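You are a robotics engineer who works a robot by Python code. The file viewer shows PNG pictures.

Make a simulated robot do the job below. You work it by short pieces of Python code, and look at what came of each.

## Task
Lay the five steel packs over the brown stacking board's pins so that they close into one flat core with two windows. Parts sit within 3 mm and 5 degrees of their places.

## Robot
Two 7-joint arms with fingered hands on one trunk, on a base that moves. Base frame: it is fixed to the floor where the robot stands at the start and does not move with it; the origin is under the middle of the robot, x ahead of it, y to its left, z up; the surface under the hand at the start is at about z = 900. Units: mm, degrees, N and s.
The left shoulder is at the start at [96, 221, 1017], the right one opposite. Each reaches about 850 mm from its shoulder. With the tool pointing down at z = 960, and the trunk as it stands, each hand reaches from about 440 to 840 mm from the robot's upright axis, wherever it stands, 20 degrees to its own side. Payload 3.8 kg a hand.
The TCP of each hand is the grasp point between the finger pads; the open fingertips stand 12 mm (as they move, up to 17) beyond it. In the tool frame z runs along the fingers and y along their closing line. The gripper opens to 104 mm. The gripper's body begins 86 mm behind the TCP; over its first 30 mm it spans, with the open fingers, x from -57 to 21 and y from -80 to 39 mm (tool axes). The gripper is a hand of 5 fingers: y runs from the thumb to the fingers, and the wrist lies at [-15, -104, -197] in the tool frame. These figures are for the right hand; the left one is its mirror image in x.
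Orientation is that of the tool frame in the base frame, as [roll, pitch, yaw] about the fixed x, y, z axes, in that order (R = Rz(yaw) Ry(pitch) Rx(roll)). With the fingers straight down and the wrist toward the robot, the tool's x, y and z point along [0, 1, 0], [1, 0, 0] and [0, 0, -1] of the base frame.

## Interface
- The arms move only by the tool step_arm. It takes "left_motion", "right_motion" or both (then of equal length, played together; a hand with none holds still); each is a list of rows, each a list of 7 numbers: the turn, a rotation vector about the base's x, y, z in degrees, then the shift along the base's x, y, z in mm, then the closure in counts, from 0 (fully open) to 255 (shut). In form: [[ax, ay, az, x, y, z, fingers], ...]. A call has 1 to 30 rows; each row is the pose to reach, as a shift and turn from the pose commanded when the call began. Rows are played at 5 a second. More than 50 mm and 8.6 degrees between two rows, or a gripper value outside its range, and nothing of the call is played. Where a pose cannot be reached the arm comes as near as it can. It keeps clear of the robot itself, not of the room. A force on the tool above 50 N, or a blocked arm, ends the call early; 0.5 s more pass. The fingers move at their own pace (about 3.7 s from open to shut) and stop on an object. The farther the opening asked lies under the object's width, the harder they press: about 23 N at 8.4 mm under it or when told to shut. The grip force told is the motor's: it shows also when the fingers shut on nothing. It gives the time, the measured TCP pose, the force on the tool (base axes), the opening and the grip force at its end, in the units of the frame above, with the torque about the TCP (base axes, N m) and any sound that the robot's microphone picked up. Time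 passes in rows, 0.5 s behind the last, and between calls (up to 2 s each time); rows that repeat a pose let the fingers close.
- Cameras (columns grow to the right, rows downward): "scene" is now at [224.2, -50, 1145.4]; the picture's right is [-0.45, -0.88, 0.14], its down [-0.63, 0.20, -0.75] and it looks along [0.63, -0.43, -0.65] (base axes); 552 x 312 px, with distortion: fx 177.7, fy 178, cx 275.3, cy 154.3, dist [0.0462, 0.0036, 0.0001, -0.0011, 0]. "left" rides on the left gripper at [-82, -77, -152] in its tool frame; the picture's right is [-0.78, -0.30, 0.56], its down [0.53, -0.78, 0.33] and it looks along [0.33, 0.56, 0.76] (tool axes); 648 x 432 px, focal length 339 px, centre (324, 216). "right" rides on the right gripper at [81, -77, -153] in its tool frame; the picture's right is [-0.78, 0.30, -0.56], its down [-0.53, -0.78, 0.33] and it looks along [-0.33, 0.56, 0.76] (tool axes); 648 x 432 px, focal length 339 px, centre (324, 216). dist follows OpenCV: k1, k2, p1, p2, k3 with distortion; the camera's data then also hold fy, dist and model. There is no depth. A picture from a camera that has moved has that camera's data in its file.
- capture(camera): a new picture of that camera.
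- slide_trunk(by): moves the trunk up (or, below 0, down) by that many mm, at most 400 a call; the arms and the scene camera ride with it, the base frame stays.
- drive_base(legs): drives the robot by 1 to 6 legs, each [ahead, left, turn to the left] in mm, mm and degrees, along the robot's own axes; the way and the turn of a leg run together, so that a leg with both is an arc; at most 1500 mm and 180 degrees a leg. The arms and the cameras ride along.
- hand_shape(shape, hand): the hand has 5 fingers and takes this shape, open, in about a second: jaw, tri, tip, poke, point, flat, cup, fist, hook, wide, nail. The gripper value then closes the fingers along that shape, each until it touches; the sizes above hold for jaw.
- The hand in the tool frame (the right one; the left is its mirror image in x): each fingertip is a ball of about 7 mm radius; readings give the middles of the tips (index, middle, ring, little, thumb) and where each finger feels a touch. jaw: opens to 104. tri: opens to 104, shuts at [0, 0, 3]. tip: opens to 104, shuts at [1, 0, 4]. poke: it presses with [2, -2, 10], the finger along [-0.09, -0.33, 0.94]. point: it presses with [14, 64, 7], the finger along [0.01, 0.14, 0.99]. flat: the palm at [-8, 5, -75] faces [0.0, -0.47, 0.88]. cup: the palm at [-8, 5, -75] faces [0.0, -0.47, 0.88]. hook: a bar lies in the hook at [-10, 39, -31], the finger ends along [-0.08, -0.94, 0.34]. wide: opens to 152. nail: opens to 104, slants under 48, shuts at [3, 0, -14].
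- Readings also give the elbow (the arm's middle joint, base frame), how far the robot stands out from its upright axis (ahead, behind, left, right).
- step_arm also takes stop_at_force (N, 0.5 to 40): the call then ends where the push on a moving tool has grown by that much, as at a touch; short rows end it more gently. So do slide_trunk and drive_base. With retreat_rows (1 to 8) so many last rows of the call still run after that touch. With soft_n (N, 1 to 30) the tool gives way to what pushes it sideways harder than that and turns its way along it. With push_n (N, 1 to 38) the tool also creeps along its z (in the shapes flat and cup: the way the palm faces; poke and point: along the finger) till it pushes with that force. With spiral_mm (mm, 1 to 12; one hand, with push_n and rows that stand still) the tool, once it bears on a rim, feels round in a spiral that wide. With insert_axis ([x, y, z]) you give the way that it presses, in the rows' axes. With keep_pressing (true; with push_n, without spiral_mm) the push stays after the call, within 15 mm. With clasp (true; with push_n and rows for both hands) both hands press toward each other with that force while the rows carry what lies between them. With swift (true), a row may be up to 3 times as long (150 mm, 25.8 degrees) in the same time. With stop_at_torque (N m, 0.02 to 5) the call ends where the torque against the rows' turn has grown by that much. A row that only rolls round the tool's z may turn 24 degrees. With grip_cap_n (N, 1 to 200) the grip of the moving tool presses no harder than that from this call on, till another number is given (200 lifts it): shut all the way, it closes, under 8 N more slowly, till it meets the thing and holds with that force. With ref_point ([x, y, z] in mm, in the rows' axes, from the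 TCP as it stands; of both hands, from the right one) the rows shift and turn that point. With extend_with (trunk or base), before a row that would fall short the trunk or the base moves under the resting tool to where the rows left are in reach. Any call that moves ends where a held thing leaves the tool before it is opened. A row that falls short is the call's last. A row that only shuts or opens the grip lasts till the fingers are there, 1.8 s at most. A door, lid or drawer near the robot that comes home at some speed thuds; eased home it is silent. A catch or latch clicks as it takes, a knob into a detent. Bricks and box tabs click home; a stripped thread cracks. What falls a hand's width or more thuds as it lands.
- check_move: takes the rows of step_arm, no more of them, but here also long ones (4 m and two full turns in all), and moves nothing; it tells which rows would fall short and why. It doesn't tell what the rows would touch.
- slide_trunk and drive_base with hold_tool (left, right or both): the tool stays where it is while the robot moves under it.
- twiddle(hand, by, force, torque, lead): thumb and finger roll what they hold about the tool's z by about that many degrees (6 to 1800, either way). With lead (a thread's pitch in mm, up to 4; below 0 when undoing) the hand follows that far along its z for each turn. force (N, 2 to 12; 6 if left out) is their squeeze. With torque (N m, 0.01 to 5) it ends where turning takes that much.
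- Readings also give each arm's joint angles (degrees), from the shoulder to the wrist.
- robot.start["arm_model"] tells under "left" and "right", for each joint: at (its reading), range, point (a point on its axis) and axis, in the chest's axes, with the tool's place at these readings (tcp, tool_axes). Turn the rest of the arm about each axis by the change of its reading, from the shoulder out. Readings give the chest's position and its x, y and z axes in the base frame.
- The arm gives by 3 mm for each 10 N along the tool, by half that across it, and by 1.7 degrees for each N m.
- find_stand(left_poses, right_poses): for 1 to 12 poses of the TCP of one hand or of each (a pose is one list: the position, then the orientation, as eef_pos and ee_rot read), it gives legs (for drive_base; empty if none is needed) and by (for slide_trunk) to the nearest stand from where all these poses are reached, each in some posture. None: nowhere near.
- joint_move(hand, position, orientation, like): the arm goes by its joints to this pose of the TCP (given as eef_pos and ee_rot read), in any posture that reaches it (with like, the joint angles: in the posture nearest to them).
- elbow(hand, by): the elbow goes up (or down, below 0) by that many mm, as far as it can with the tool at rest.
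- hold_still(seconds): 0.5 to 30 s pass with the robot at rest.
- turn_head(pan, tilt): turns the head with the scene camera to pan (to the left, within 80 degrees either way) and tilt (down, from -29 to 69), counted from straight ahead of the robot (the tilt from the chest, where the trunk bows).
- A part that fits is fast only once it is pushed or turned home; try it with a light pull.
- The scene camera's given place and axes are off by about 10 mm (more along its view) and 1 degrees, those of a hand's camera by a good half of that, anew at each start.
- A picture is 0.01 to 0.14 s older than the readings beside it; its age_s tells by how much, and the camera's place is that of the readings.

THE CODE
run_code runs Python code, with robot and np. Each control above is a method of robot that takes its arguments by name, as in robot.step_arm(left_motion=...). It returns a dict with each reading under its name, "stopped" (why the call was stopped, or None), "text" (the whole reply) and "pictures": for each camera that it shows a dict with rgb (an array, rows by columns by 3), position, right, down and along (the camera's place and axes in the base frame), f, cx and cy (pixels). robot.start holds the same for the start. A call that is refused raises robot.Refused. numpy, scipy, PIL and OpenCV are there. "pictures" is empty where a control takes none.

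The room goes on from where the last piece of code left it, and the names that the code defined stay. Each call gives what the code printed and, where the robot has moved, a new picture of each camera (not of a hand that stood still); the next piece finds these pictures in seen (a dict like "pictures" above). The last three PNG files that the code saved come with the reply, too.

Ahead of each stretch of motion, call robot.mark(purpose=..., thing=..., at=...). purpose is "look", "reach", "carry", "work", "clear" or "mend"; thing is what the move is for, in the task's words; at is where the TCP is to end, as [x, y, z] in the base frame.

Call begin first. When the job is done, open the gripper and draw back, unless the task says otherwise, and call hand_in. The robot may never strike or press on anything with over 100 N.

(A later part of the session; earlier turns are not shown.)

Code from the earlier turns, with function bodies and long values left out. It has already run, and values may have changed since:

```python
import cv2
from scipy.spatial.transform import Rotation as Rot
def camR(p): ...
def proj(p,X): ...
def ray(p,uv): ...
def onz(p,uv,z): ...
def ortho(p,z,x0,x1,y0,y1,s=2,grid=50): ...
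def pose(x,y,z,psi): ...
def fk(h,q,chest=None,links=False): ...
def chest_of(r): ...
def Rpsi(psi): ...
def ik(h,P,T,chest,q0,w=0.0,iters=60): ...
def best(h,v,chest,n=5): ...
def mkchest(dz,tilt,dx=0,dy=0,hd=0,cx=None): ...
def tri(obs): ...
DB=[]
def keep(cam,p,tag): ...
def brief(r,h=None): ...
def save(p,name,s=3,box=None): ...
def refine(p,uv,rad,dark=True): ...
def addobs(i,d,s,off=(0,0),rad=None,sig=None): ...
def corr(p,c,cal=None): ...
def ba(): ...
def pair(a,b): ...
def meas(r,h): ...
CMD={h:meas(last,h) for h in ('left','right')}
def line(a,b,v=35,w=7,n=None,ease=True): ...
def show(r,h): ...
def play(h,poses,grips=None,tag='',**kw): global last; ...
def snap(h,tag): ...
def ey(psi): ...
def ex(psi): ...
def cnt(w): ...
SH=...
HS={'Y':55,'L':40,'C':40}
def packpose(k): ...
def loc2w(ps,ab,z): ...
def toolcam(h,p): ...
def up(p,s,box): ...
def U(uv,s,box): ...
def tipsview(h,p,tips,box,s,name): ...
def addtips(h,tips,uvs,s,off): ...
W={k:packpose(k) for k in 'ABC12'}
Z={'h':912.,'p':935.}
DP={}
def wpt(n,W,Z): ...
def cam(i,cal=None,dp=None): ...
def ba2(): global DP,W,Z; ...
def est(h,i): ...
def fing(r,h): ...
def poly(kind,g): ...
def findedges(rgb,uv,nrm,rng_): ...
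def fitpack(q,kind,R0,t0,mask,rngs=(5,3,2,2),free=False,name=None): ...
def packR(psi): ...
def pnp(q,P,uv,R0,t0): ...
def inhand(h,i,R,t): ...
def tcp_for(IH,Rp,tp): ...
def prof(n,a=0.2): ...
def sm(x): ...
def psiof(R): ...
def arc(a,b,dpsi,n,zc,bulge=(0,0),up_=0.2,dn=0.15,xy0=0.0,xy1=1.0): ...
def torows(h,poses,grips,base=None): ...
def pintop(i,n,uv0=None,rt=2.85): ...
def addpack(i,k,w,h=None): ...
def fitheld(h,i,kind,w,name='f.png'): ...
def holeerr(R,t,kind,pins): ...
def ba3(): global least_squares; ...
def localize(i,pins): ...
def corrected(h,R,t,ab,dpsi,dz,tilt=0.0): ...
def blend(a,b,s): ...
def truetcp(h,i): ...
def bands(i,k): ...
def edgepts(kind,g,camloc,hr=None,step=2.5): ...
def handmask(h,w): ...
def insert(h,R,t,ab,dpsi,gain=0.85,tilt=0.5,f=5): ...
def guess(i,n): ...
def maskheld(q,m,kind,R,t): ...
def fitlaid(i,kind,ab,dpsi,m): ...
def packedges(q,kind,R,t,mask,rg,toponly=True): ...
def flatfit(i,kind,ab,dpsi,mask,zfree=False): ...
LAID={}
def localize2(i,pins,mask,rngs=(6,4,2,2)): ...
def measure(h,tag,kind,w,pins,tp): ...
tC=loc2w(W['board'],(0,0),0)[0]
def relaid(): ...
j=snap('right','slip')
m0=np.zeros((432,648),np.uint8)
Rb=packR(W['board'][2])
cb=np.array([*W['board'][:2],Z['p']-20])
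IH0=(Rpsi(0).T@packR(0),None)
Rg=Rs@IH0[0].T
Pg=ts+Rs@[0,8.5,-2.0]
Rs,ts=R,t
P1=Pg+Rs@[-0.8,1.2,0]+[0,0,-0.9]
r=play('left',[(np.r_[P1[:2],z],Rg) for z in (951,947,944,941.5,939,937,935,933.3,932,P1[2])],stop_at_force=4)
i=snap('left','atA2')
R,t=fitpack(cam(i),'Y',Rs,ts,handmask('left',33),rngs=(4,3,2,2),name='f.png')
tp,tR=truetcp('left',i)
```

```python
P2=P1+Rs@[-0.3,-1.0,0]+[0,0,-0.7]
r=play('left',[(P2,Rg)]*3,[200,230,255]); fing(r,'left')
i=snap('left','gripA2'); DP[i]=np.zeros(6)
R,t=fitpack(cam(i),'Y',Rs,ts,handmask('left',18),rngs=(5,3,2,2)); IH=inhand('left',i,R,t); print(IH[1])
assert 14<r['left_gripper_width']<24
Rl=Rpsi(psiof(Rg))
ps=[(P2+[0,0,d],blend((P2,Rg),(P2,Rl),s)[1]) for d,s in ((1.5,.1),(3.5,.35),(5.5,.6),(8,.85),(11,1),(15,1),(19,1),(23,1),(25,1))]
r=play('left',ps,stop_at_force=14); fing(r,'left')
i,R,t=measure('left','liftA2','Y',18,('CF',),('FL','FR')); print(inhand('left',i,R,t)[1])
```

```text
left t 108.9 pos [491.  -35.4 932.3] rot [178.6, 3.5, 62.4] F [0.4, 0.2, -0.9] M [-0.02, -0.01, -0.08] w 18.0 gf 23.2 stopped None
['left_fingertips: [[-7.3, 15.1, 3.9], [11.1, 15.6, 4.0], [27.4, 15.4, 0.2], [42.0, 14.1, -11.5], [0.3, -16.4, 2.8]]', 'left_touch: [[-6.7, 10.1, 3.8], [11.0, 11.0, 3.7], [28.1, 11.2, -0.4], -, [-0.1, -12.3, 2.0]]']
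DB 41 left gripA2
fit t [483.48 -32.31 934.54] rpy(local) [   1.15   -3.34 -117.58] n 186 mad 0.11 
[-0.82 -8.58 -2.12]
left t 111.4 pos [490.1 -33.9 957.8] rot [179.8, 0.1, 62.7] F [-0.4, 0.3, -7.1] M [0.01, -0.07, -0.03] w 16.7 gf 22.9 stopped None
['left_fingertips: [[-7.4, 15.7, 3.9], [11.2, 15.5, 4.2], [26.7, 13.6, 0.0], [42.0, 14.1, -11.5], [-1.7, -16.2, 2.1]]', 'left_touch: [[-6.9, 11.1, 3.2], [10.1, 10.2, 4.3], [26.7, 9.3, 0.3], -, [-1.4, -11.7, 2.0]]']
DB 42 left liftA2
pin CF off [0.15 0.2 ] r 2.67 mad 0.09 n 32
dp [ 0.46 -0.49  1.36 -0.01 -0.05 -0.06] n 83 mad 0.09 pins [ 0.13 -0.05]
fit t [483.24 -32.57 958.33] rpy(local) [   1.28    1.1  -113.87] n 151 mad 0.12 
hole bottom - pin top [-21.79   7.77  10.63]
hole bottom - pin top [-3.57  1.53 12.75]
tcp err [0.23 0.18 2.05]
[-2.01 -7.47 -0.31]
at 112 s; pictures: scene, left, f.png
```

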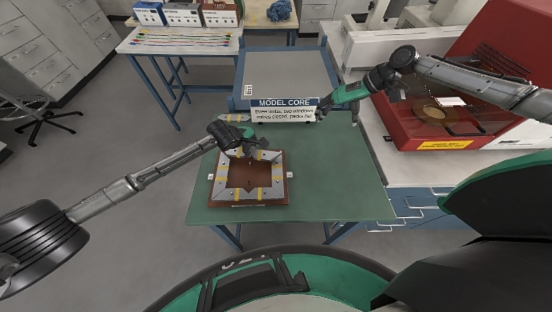

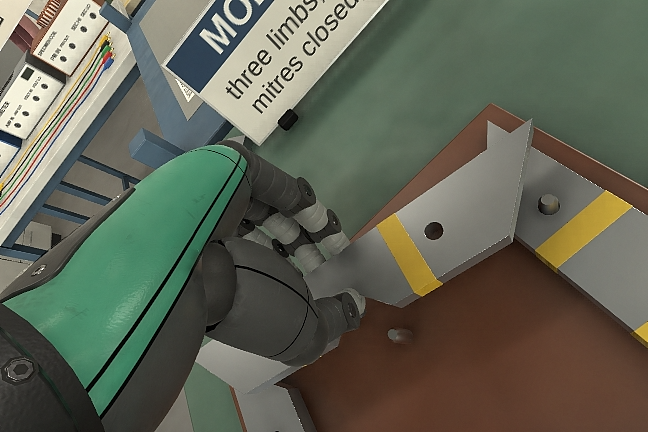

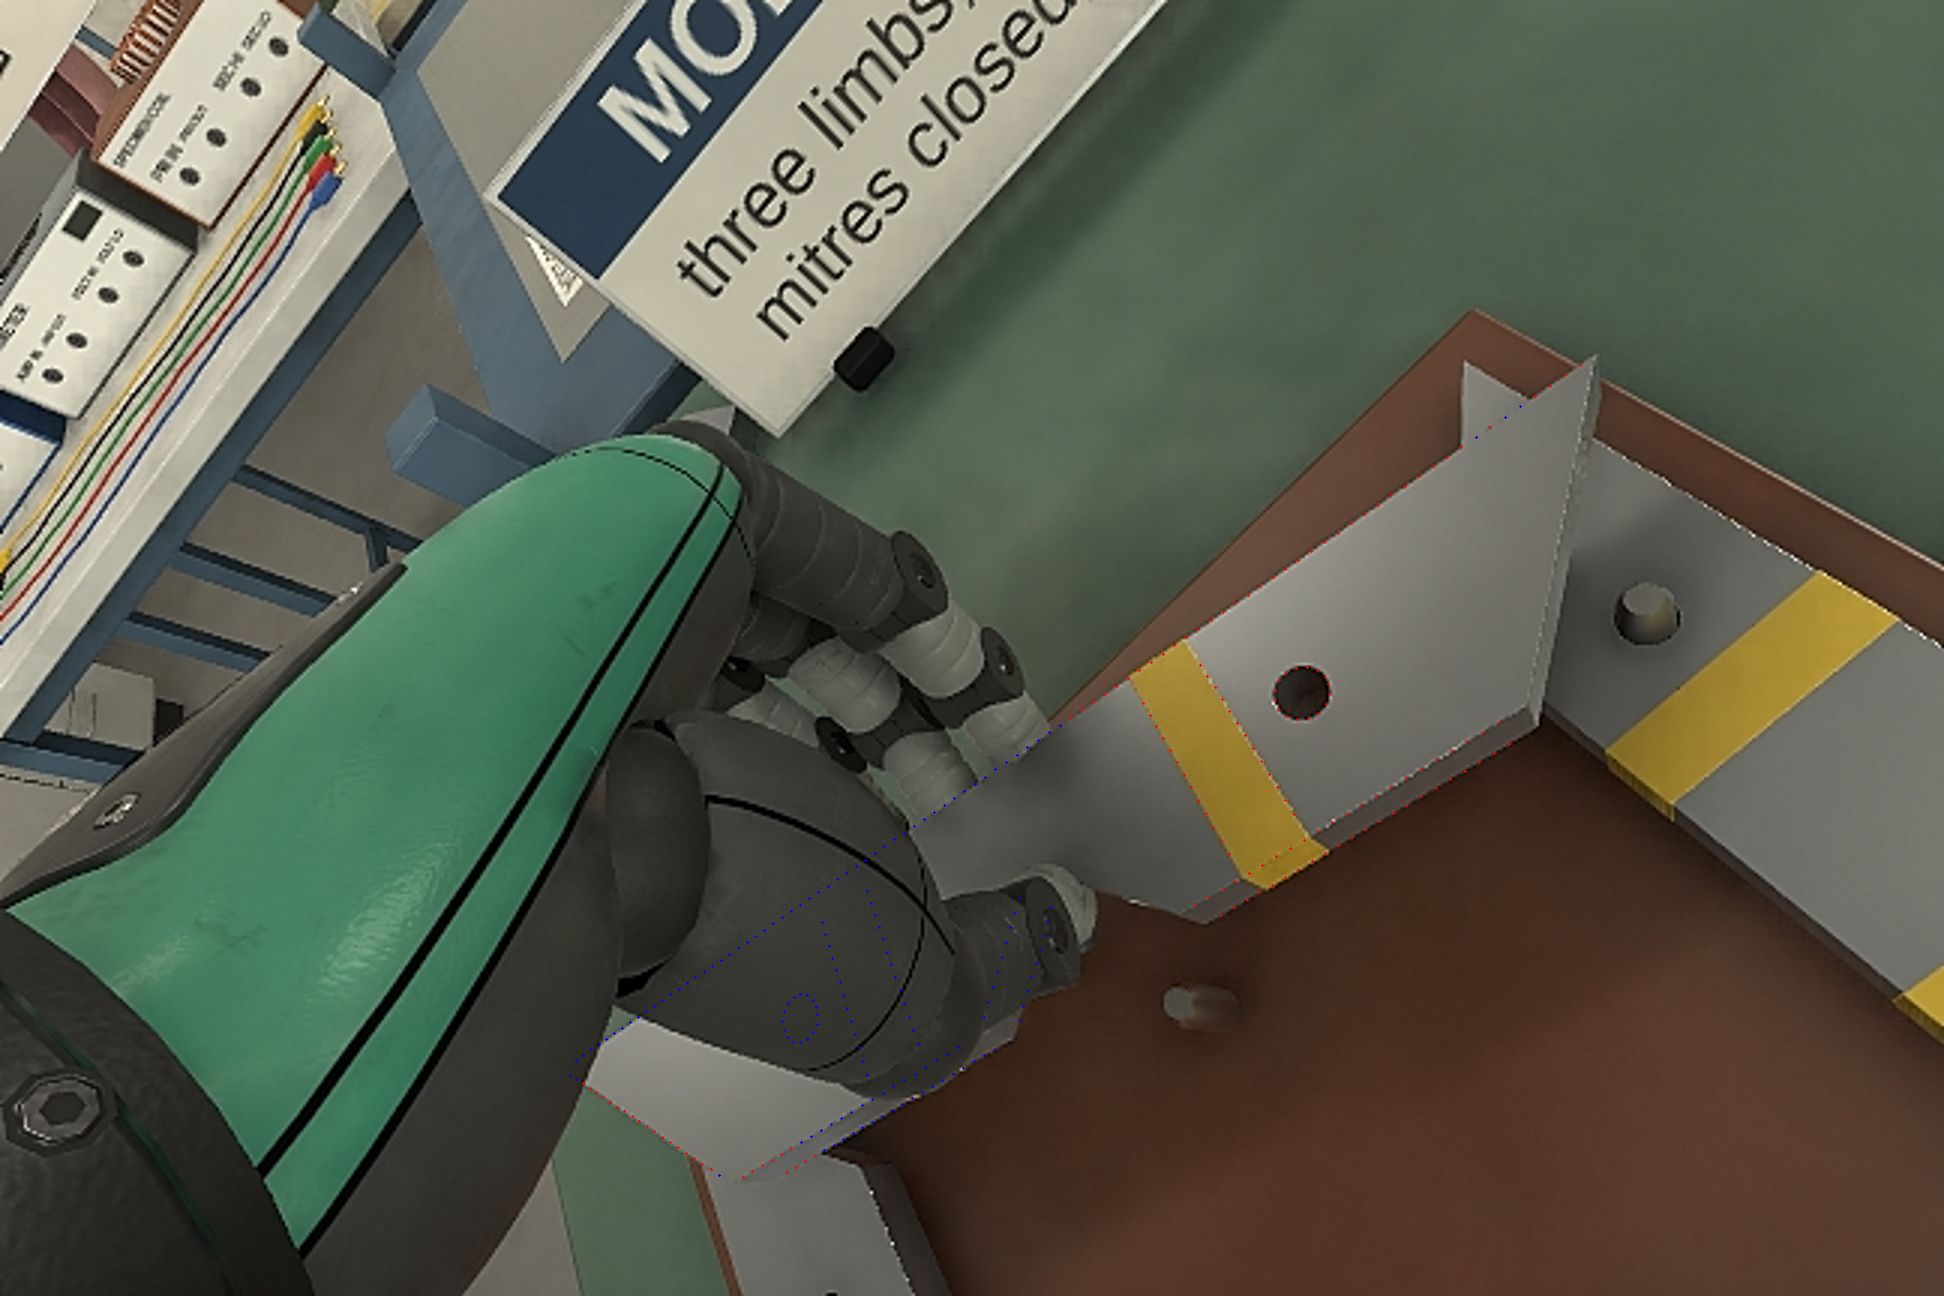

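```python
def measure(h,tag,kind,w,pins,tp,name='f.png'):
    i=snap(h,tag); P,Rc=est(h,i)
    localize2(i,pins,maskheld(cam(i),handmask(h,w),kind,Rc@IH[0],P+Rc@IH[1]))
    R,t=fitheld(h,i,kind,w,name); holeerr(R,t,kind,tp); print('tcp err',truetcp(h,i)[0]-CMD[h][0],'in hand',inhand(h,i,R,t)[1]); return i,R,t
def maxerr(R,t,kind,pins):
    return max(min(np.linalg.norm((R@[sg*HS[kind],0,-12]+t-wpt('p'+n,W,Z))[:2]) for n in pins) for sg in (1,-1))
IH=inhand('left',i,R,t)
g=corrected('left',R,t,(0,80),0,-8.0,tilt=0.9)
robot.mark(purpose='mend',thing='steel pack (far yoke, slipped)',at=[float(g[0][0]),float(g[0][1]),927])
ps=line(CMD['left'],g,n=6); z0=CMD['left'][0][2]
ps=[(np.r_[p[0][:2],z0+(g[0][2]-z0)*s],p[1]) for p,s in zip(ps,(0,.1,.3,.6,.88,1))]
r=play('left',ps)
i,R,t=measure('left','nearA2','Y',18,('RF','CF'),('FL','FR'),None); IH=inhand('left',i,R,t)
if not r['stopped'] and maxerr(R,t,'Y',('FL','FR'))<3.0 and t[2]-12>Z['p']+1:
    r=insert('left',R,t,(0,80),0,gain=0.9,tilt=0.8)
    i,R,t=measure('left','inA','Y',18,('RF','CF'),('FL','FR'))
```

```text
correction [12.68 -4.65 -8.  ] [-0.57  1.41 10.05]
left t 113.6 pos [504.4 -37.5 948.7] rot [-179.1, 0.9, 72.4] F [0.2, -0.1, -6.2] M [-0.04, -0.03, -0.03] w 17.1 gf 22.5 stopped None
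DB 43 left nearA2
pin RF off [-0.19 -0.06] r 2.61 mad 0.03 n 32
pin CF off [-0.31 -0.8 ] r 2.65 mad 0.05 n 32
dp [-0.37 -0.07  0.72 -0.02 -0.04 -0.02] n 72 mad 0.14 pins [-0.03 -0.06  0.01  0.02]
fit t [496.44 -37.01 948.96] rpy(local) [  -0.03   -0.36 -105.32] n 193 mad 0.13 
hole bottom - pin top [-1.24  0.39  2.66]
hole bottom - pin top [ 1.54 -0.33  1.96]
tcp err [ 0.27 -0.2   0.85] in hand [-1.39 -8.22 -0.41]
correction [-0.15 -0.03  0.  ] [ 0.28 -0.09  1.49]
left t 117.9 pos [503.1 -37.9 926.9] rot [-179.0, 0.8, 74.0] F [1.2, 0.0, -4.7] M [0.0, -0.09, 0.02] w 16.4 gf 23.5 stopped stopped in row 15 (left hand): the force on the tool changed by as much as was asked; the commanded pose now lies on the row's line, as far along as the tool got
['left_fingertips: [[-7.4, 15.7, 3.9], [11.1, 16.5, 4.5], [26.7, 15.4, 0.2], [42.0, 14.1, -11.5], [-1.5, -16.6, 2.4]]', 'left_touch: [[-7.3, 10.2, 4.1], [11.2, 11.7, 7.1], [26.8, 8.9, -0.4], -, [-0.2, -12.0, 2.4]]']
expected seat z 924.6701163752457 15
DB 44 left inA
pin RF off [-0.03  0.04] r 2.63 mad 0.07 n 32
pin CF off [0.17 0.04] r 2.69 mad 0.06 n 32
dp [-0.18  1.12  0.71 -0.08 -0.03 -0.06] n 55 mad 0.09 pins [-0.06 -0.05  0.07  0.06]
fit t [496.24 -37.21 927.11] rpy(local) [   0.49   -0.14 -104.03] n 149 mad 0.10 
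hole bottom - pin top [ -0.11  -0.1  -19.4 ]
hole bottom - pin top [  0.27  -0.2  -19.68]
tcp err [ 0.09 -0.7  -0.62] in hand [-0.57 -8.3   0.02]
at 118 s; pictures: scene, left, f.png
```

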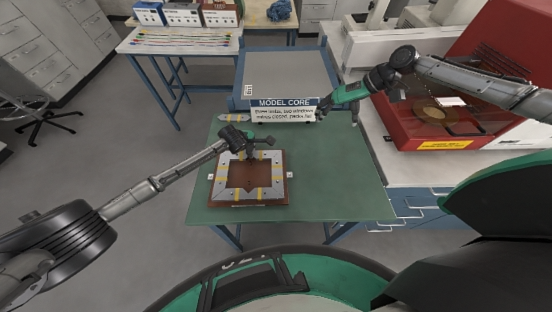

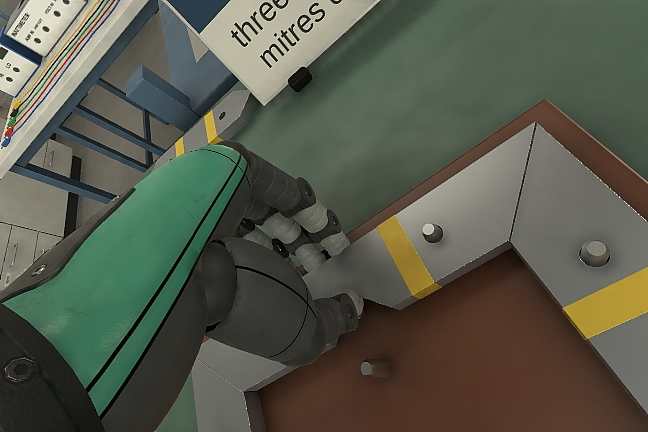

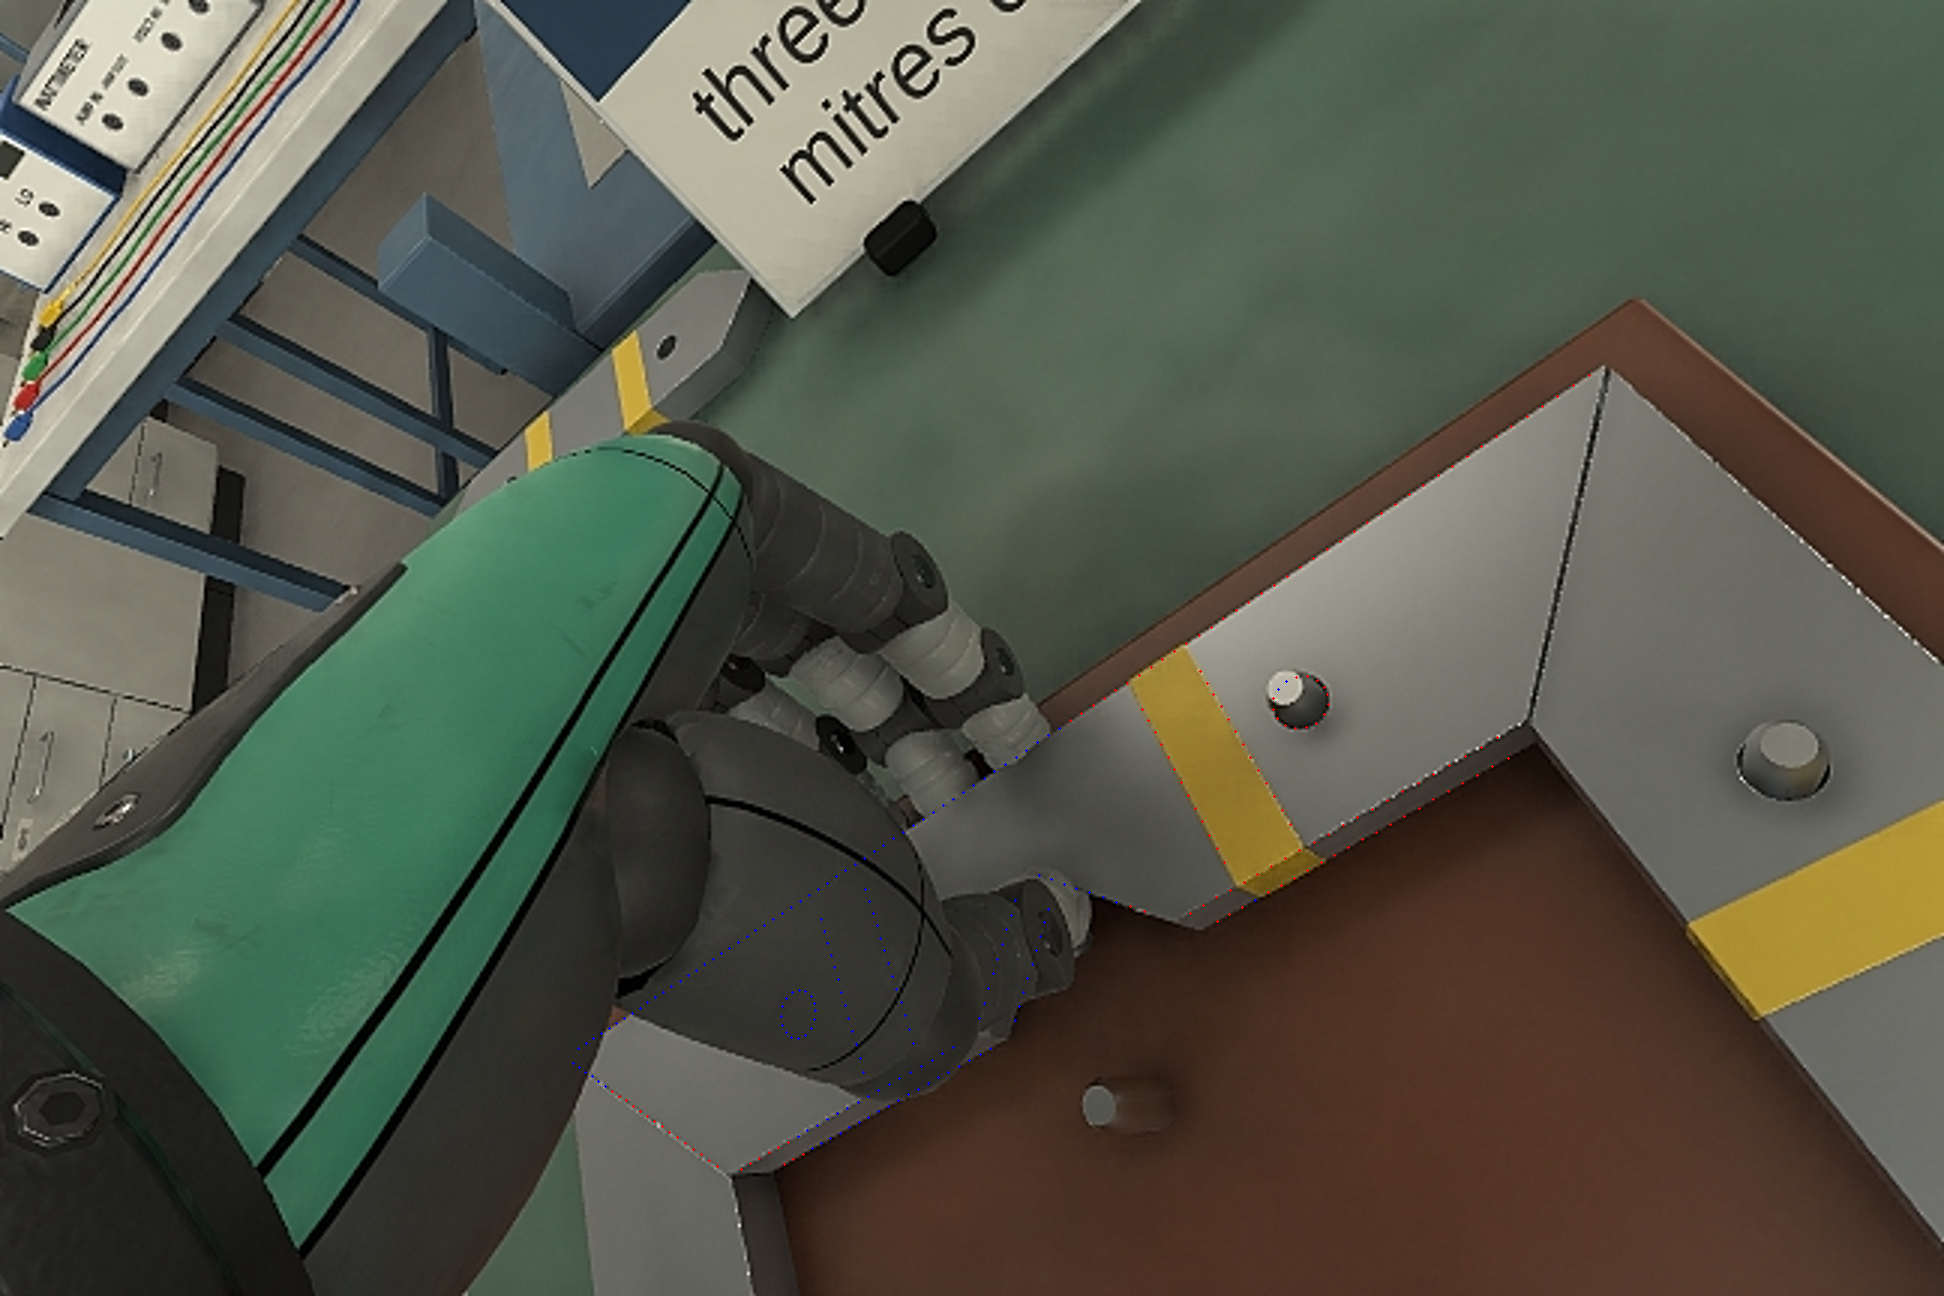

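```python
P,Rc=CMD['left']
robot.mark(purpose='clear',thing='steel pack (far yoke)',at=[float(P[0]),float(P[1]),975])
r=play('left',[(P+[0,0,d],Rc) for d in (0,1.5,6,15,30,48)],[cnt(35)]*6); fing(r,'left')
i=snap('left','afterA'); save(DB[i]['p'],'l1.png',2)
assert not r['stopped'] and r['left_gripper_width']>30
localize2(i,('RF','CF','FR'),handmask('left',33))
flatfit(i,'Y',(0,80),0,handmask('left',33),True); LAID['A']=flatfit(i,'Y',(0,80),0,handmask('left',33))
gC=loc2w(W['C'],(0,0),0)[0]; RC=Rpsi(W['C'][2])
robot.mark(purpose='reach',thing='steel pack (centre limb)',at=[float(gC[0]),float(gC[1]),912])
r=robot.slide_trunk(by=-320,hold_tool='both'); last=r; brief(r)
```

```text
left t 121.2 pos [503.2 -37.2 975. ] rot [-178.9, 0.9, 73.9] F [-0.4, 0.2, 0.5] M [-0.02, 0.0, 0.0] w 36.2 gf 0.1 stopped None
['left_fingertips: [[-5.9, 25.2, 3.8], [11.1, 24.0, 3.9], [26.8, 25.6, 0.2], [41.8, 26.3, -12.0], [0.3, -25.1, 2.7]]']
DB 45 left afterA
pin RF off [-0.22 -0.1 ] r 2.59 mad 0.04 n 32
pin CF off [-0.45 -0.9 ] r 2.65 mad 0.06 n 32
pin FR off [-0.66 -0.34] r 2.60 mad 0.04 n 32
dp [-0.04  0.49 -0.58 -0.02  0.02  0.06] n 83 mad 0.13 pins [-0.01 -0.03 -0.04  0.02 -0.03 -0.07]
flat Y (0, 80) [-0.72 -0.12  0.48 -0.03] 125 mad 0.06
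flat Y (0, 80) [-0.53 -0.09  0.   -0.02] 125 mad 0.06
stopped None
clock 126.8
left_eef_pos [503.5, -37.3, 976.2]
left_ee_rot [-179.0, 0.8, 73.8]
left_contact_force [-0.1, -0.4, 0.4]
left_ft_torque [0.01, 0.02, 0.0]
left_gripper_width 36.2
left_grip_force 0.0
left_shape jaw
left_fingertips [[-5.9, 25.2, 3.8], [11.1, 24.0, 3.9], [26.8, 25.6, 0.2], [41.8, 26.3, -12.0], [0.3, -25.1, 2.7]]
left_joint angles [87.1, 11.6, -48.3, 108.9, 45.2, -112.0, 51.7]
left_elbow [368.1, 258.2, 964.1]
right_eef_pos [449.3, -330.4, 1073.9]
right_ee_rot [179.7, 0.3, 152.0]
right_contact_force [-0.4, 0.9, 0.5]
right_ft_torque [0.02, 0.0, 0.0]
right_gripper_width 97.1
right_grip_force 0.1
right_shape jaw
right_fingertips [[5.4, 57.0, 3.0], [-11.3, 59.3, 3.4], [-27.9, 60.2, -0.2], [-43.2, 57.1, -19.2], [-0.6, -58.6, 1.4]]
right_joint angles [84.8, 70.0, -22.0, 98.8, 111.9, -106.1, -25.4]
right_elbow [197.5, -492.5, 1024.7]
trunk travel left (down, up) [-129.0, 327.0]
robot x, y, heading [-2.2, -2.1, -0.2]
stands out [568.0, 327.0, 325.0, 562.0]
chest position [50.3, -0.8, 1048.6]
chest axes [[0.9619, 0.0001, -0.2735], [0.0, 1.0, 0.0001], [0.2735, -0.0001, 0.9619]]
head pan, tilt [-15.0, 55.0]
at 127 s; pictures: scene, left, l1.png
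```

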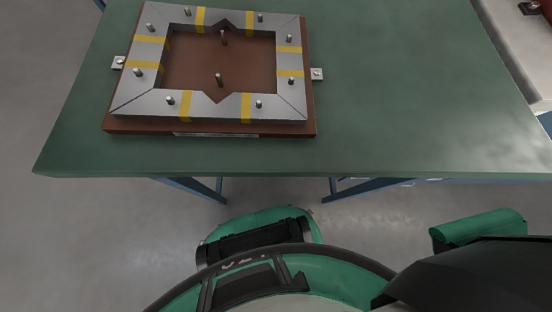

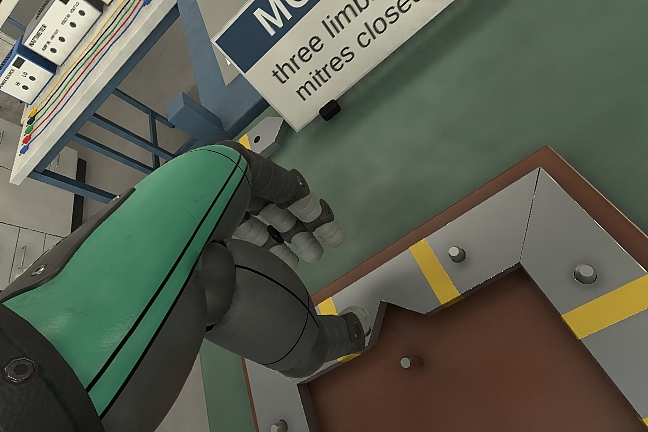

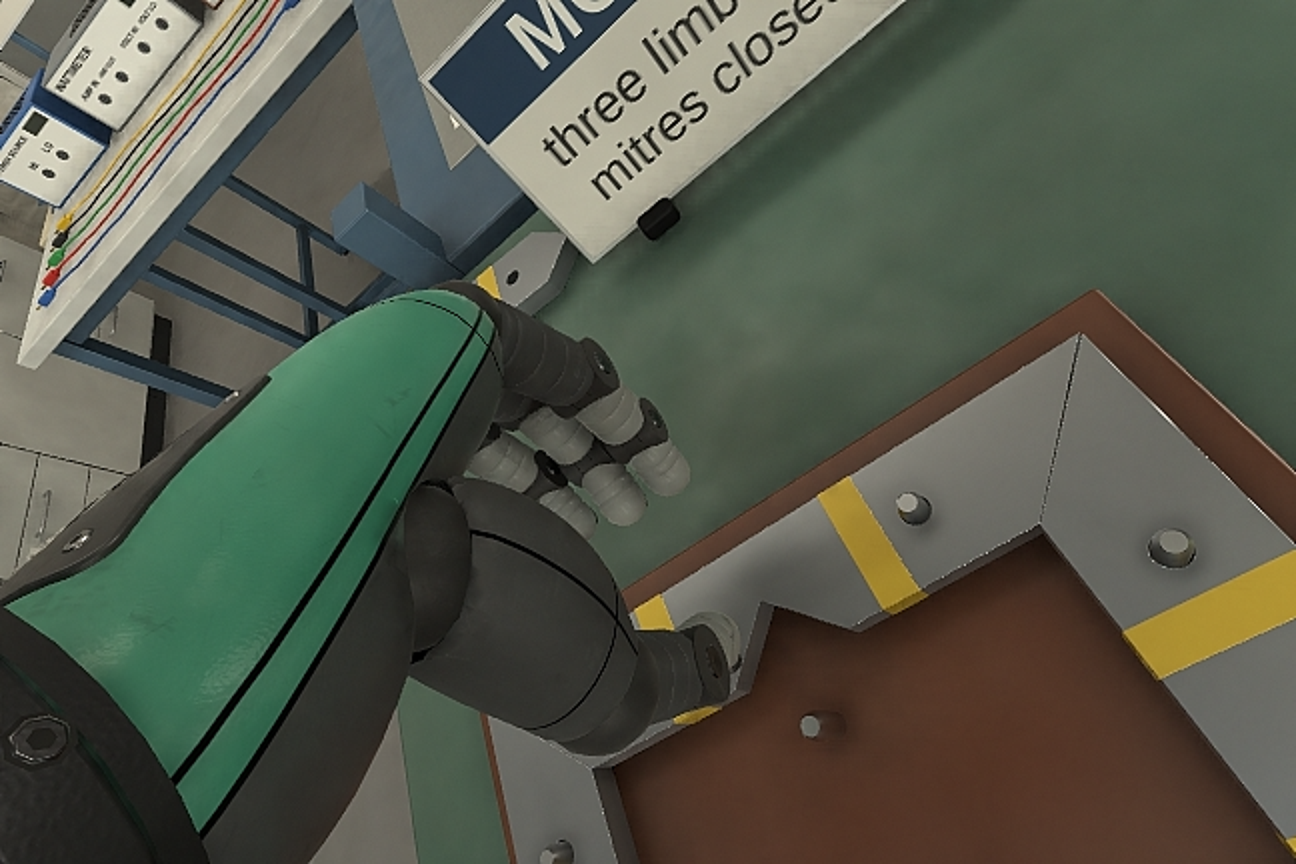

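```python
ch=chest_of(last)
def simpath(h,q,poses):
    for P,R in poses:
        q,e,mg,pts=ik(h,P,R,ch,q,0,15); print(np.round(P),round(psiof(R)),'q',np.round(q),'e %.1f mg %.0f'%(e,mg),'elbow',np.round(pts[3]))
    return q
pp=line(CMD['left'],(gC+[0,0,950],RC),n=4)+[(gC+[0,0,912],RC),(gC+[0,15,975],RC)]+line((gC+[0,15,975],RC),(tC+[0,0,975],Rpsi(-103.8)),n=5)+[(tC+[0,0,927],Rpsi(-103.8))]
simpath('left',last['left_joint angles'],pp)
q1,e,mg,pts=ik('left',*CMD['left'],ch,[110,28,-72,108,62,-90,64],0,20); print(q1,pts[3])
simpath('left',q1,pp)
print(robot.check_move(left_motion=torows('left',pp,[120]*len(pp)))['text'])
```

```text
[548. -31. 970.] -16 q [  88.   12.  -48.  101.   44. -106.   46.] e 0.0 mg 9 elbow [371. 261. 968.]
[622. -20. 962.] -17 q [ 91.  11. -49.  85.  43. -97.  36.] e 0.0 mg 18 elbow [374. 254. 981.]
[696.  -8. 955.] -17 q [ 95.   6. -49.  64.  43. -86.  25.] e 0.0 mg 29 elbow [ 380.  230. 1004.]
[740.  -1. 950.] -17 q [100.   1. -49.  47.  44. -79.  18.] e 0.0 mg 24 elbow [ 381.  203. 1029.]
[740.  -1. 912.] -17 q [ 96.   3. -50.  50.  42. -76.  19.] e 0.0 mg 26 elbow [ 380.  211. 1005.]
[740.  14. 975.] -17 q [103.   2. -48.  46.  45. -81.  16.] e 0.0 mg 25 elbow [ 382.  209. 1041.]
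[697.  10. 975.] -28 q [ 97.   8. -45.  63.  50. -86.  11.] e 0.0 mg 29 elbow [ 380.  242. 1012.]
[622.   2. 975.] -49 q [ 90.  15. -42.  81.  61. -91.   0.] e 0.0 mg 24 elbow [371. 275. 979.]
[536.  -6. 975.] -72 q [ 84.  17. -38.  94.  75. -97. -11.] e 0.0 mg 18 elbow [361. 290. 956.]
[461. -13. 975.] -92 q [  81.   17.  -37.  103.   86. -102.  -19.] e 0.0 mg 13 elbow [357. 289. 941.]
[419. -18. 975.] -104 q [  80.   16.  -36.  107.   91. -105.  -22.] e 0.0 mg 10 elbow [356. 283. 934.]
[419. -18. 927.] -104 q [  73.   18.  -39.  110.   88. -102.  -26.] e 0.0 mg 13 elbow [339. 295. 905.]
[110.08  24.29 -71.4  108.36  67.2  -92.84  64.16] [ 364.73  315.01 1067.77]
[548. -31. 970.] -16 q [109.  24. -72. 101.  66. -89.  58.] e 0.0 mg 26 elbow [ 366.  313. 1064.]
[622. -20. 962.] -17 q [109.  21. -73.  85.  65. -82.  46.] e 0.0 mg 33 elbow [ 371.  297. 1060.]
[696.  -8. 955.] -17 q [109.  14. -74.  64.  65. -75.  33.] e 0.0 mg 37 elbow [ 378.  261. 1062.]
[740.  -1. 950.] -17 q [110.   6. -73.  47.  67. -71.  23.] e 0.0 mg 29 elbow [ 381.  224. 1067.]
[740.  -1. 912.] -17 q [106.   8. -75.  50.  65. -68.  26.] e 0.0 mg 31 elbow [ 382.  233. 1047.]
[740.  14. 975.] -17 q [112.   7. -72.  46.  68. -73.  21.] e 0.0 mg 30 elbow [ 379.  230. 1078.]
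[697.  10. 975.] -28 q [109.  16. -70.  63.  72. -75.  17.] e 0.0 mg 39 elbow [ 376.  275. 1064.]
[622.   2. 975.] -49 q [105.  25. -66.  81.  81. -76.   5.] e 0.0 mg 39 elbow [ 365.  320. 1045.]
[536.  -6. 975.] -72 q [101.  30. -61.  94.  93. -80.  -9.] e 0.0 mg 35 elbow [ 354.  345. 1029.]
[461. -13. 975.] -92 q [ 98.  31. -59. 103. 103. -84. -20.] e 0.0 mg 31 elbow [ 351.  351. 1018.]
[419. -18. 975.] -104 q [ 97.  31. -57. 107. 108. -86. -26.] e 0.0 mg 29 elbow [ 352.  348. 1013.]
[419. -18. 927.] -104 q [ 92.  33. -60. 110. 104. -82. -28.] e 0.0 mg 33 elbow [343. 358. 989.]
every row is in reach
left fingertips at the last pose, as now bent (base frame): [[405.0, -39.0, 923.0], [422.0, -42.0, 923.0], [437.0, -47.0, 927.0], [451.0, -53.0, 939.0], [423.0, 8.0, 924.0]]
at 129 s; pictures: scene
```

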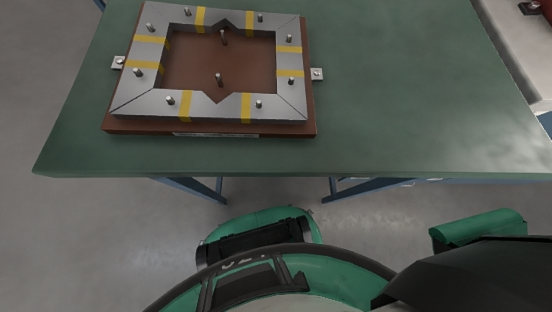

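```python
post=tri([(cam(2),np.array([1240,485])/3),(cam(29),np.array([463,368])/3)]); print('post',post)
assert post[0][0]>800 or post[0][2]<900
r=robot.elbow(hand='left',by=85); last=r; show(r,'left'); print(r['left_elbow'],r['left_joint angles'])
CMD['left']=(np.array([503.3,-37.4,975.6]),meas(r,'left')[1])
gC=loc2w(W['C'],(-1,0),0)[0]
ps=arc(CMD['left'],(gC+[0,0,944],RC),0,12,976,up_=0.2,dn=0.5)
r=play('left',ps,cnt(54)); fing(r,'left'); print(r['left_elbow'],r['left_joint angles'])
i=snap('left','overC'); print(est('left',i)[0],CMD['left'][0])
R,t=fitpack(cam(i),'C',packR(W['C'][2]),[*W['C'][:2],Z['h']],handmask('left',50),rngs=(5,3,2,2),name='f.png'); print(W['C'],truetcp('left',i)[0])
```

```text
post (array([805.37,  -9.68, 959.35]), [array([ 0.1, -0.1]), array([-0.1,  0.3])])
left t 132.2 pos [502.1 -36.6 975.3] rot [-178.9, 0.8, 73.9] F [-0.5, 0.3, -0.4] M [0.0, -0.01, 0.02] w 36.2 gf 0.0 stopped None
[365.4, 310.5, 1053.1] [107.0, 23.1, -67.7, 108.8, 64.8, -96.1, 63.3]
left t 135.2 pos [740.3   0.4 945.1] rot [-179.9, 0.0, 73.2] F [-0.1, -0.7, 0.1] M [-0.02, 0.02, 0.0] w 52.9 gf 0.0 stopped None
['left_fingertips: [[-5.5, 34.0, 3.9], [11.0, 34.2, 3.8], [26.7, 33.7, -0.1], [42.5, 36.0, -12.5], [-0.1, -34.9, 3.0]]']
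[384.1, 224.6, 1055.5] [108.1, 6.0, -69.7, 47.0, 63.0, -72.1, 23.0]
DB 46 left overC
[740.2   -0.03 944.27] [739.37  -1.86 944.  ]
fit t [738.    -1.91 911.51] rpy(local) [   0.21   -0.06 -106.93] n 177 mad 0.07 
[739.66  -0.91 -16.83] [740.11  -0.45 943.44]
at 136 s; pictures: scene, left, f.png
```

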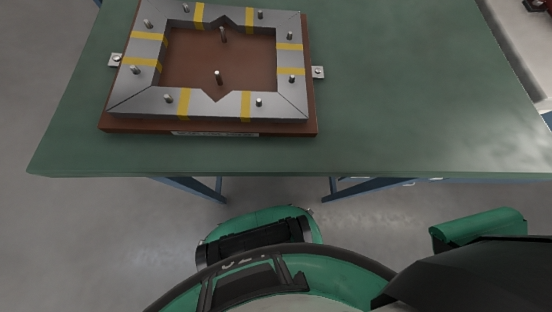

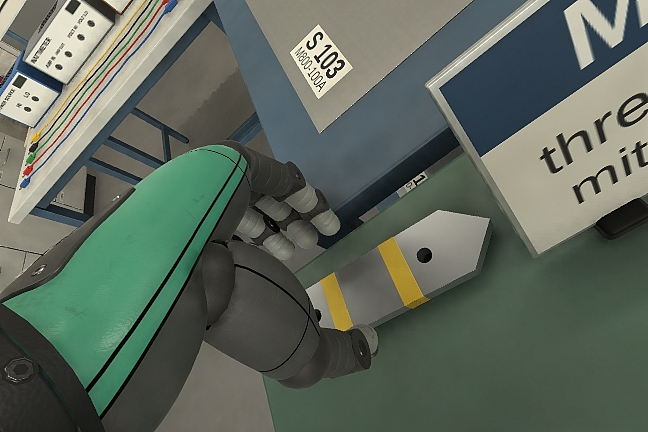

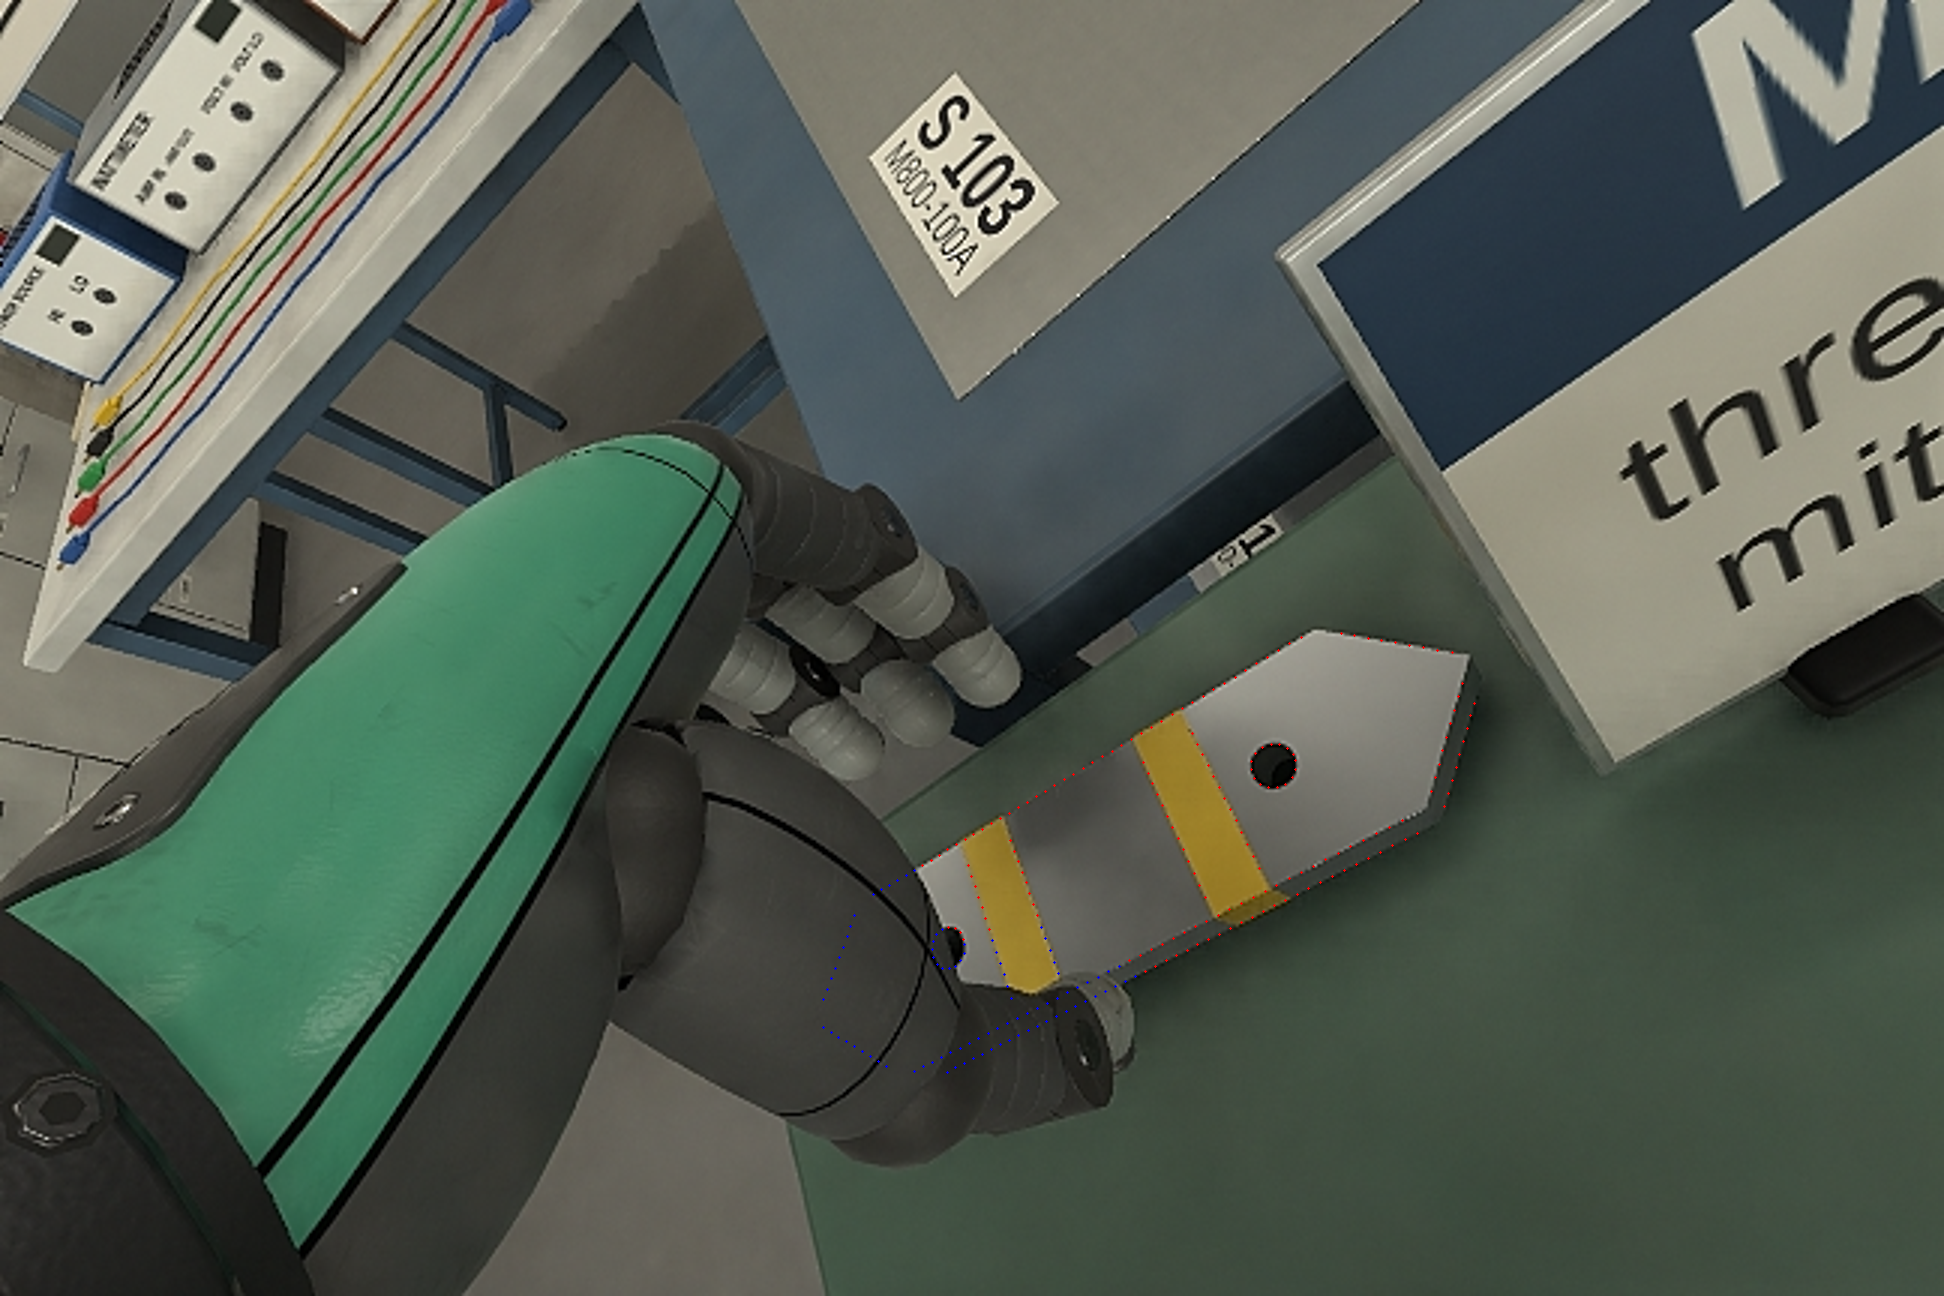

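```python
gC=np.r_[CMD['left'][0][:2]+[-2.0,-1.7],0]
r=play('left',[(gC+[0,0,z],RC) for z in (939,934,929,924.5,920.5,917.5,915.3,913.9,913,912.3,911.6,910.9)],stop_at_force=2.5); fing(r,'left')
i=snap('left','atC')
R,t=fitpack(cam(i),'C',packR(W['C'][2]),[*W['C'][:2],Z['h']],handmask('left',50),rngs=(5,3,2,2),name='f.png'); print(R.T@(truetcp('left',i)[0]-t))
```

```text
left t 140.6 pos [735.8  -2.2 911.9] rot [180.0, 0.0, 73.2] F [-0.4, 0.0, 1.8] M [-0.04, -0.03, -0.02] w 53.7 gf 0.1 stopped None
['left_fingertips: [[-5.5, 34.0, 3.9], [11.0, 34.2, 3.8], [26.7, 33.7, -0.1], [42.5, 36.0, -12.5], [-0.1, -34.9, 3.0]]', 'left_touch: [[-10.0, 35.6, 12.2], [7.0, 32.5, 12.7], -, -, -]']
DB 47 left atC
fit t [739.05  -1.01 912.29] rpy(local) [   0.3    -0.11 -106.86] n 124 mad 0.12 
[ 1.76 -0.52 -0.31]
at 141 s; pictures: scene, left, f.png
```

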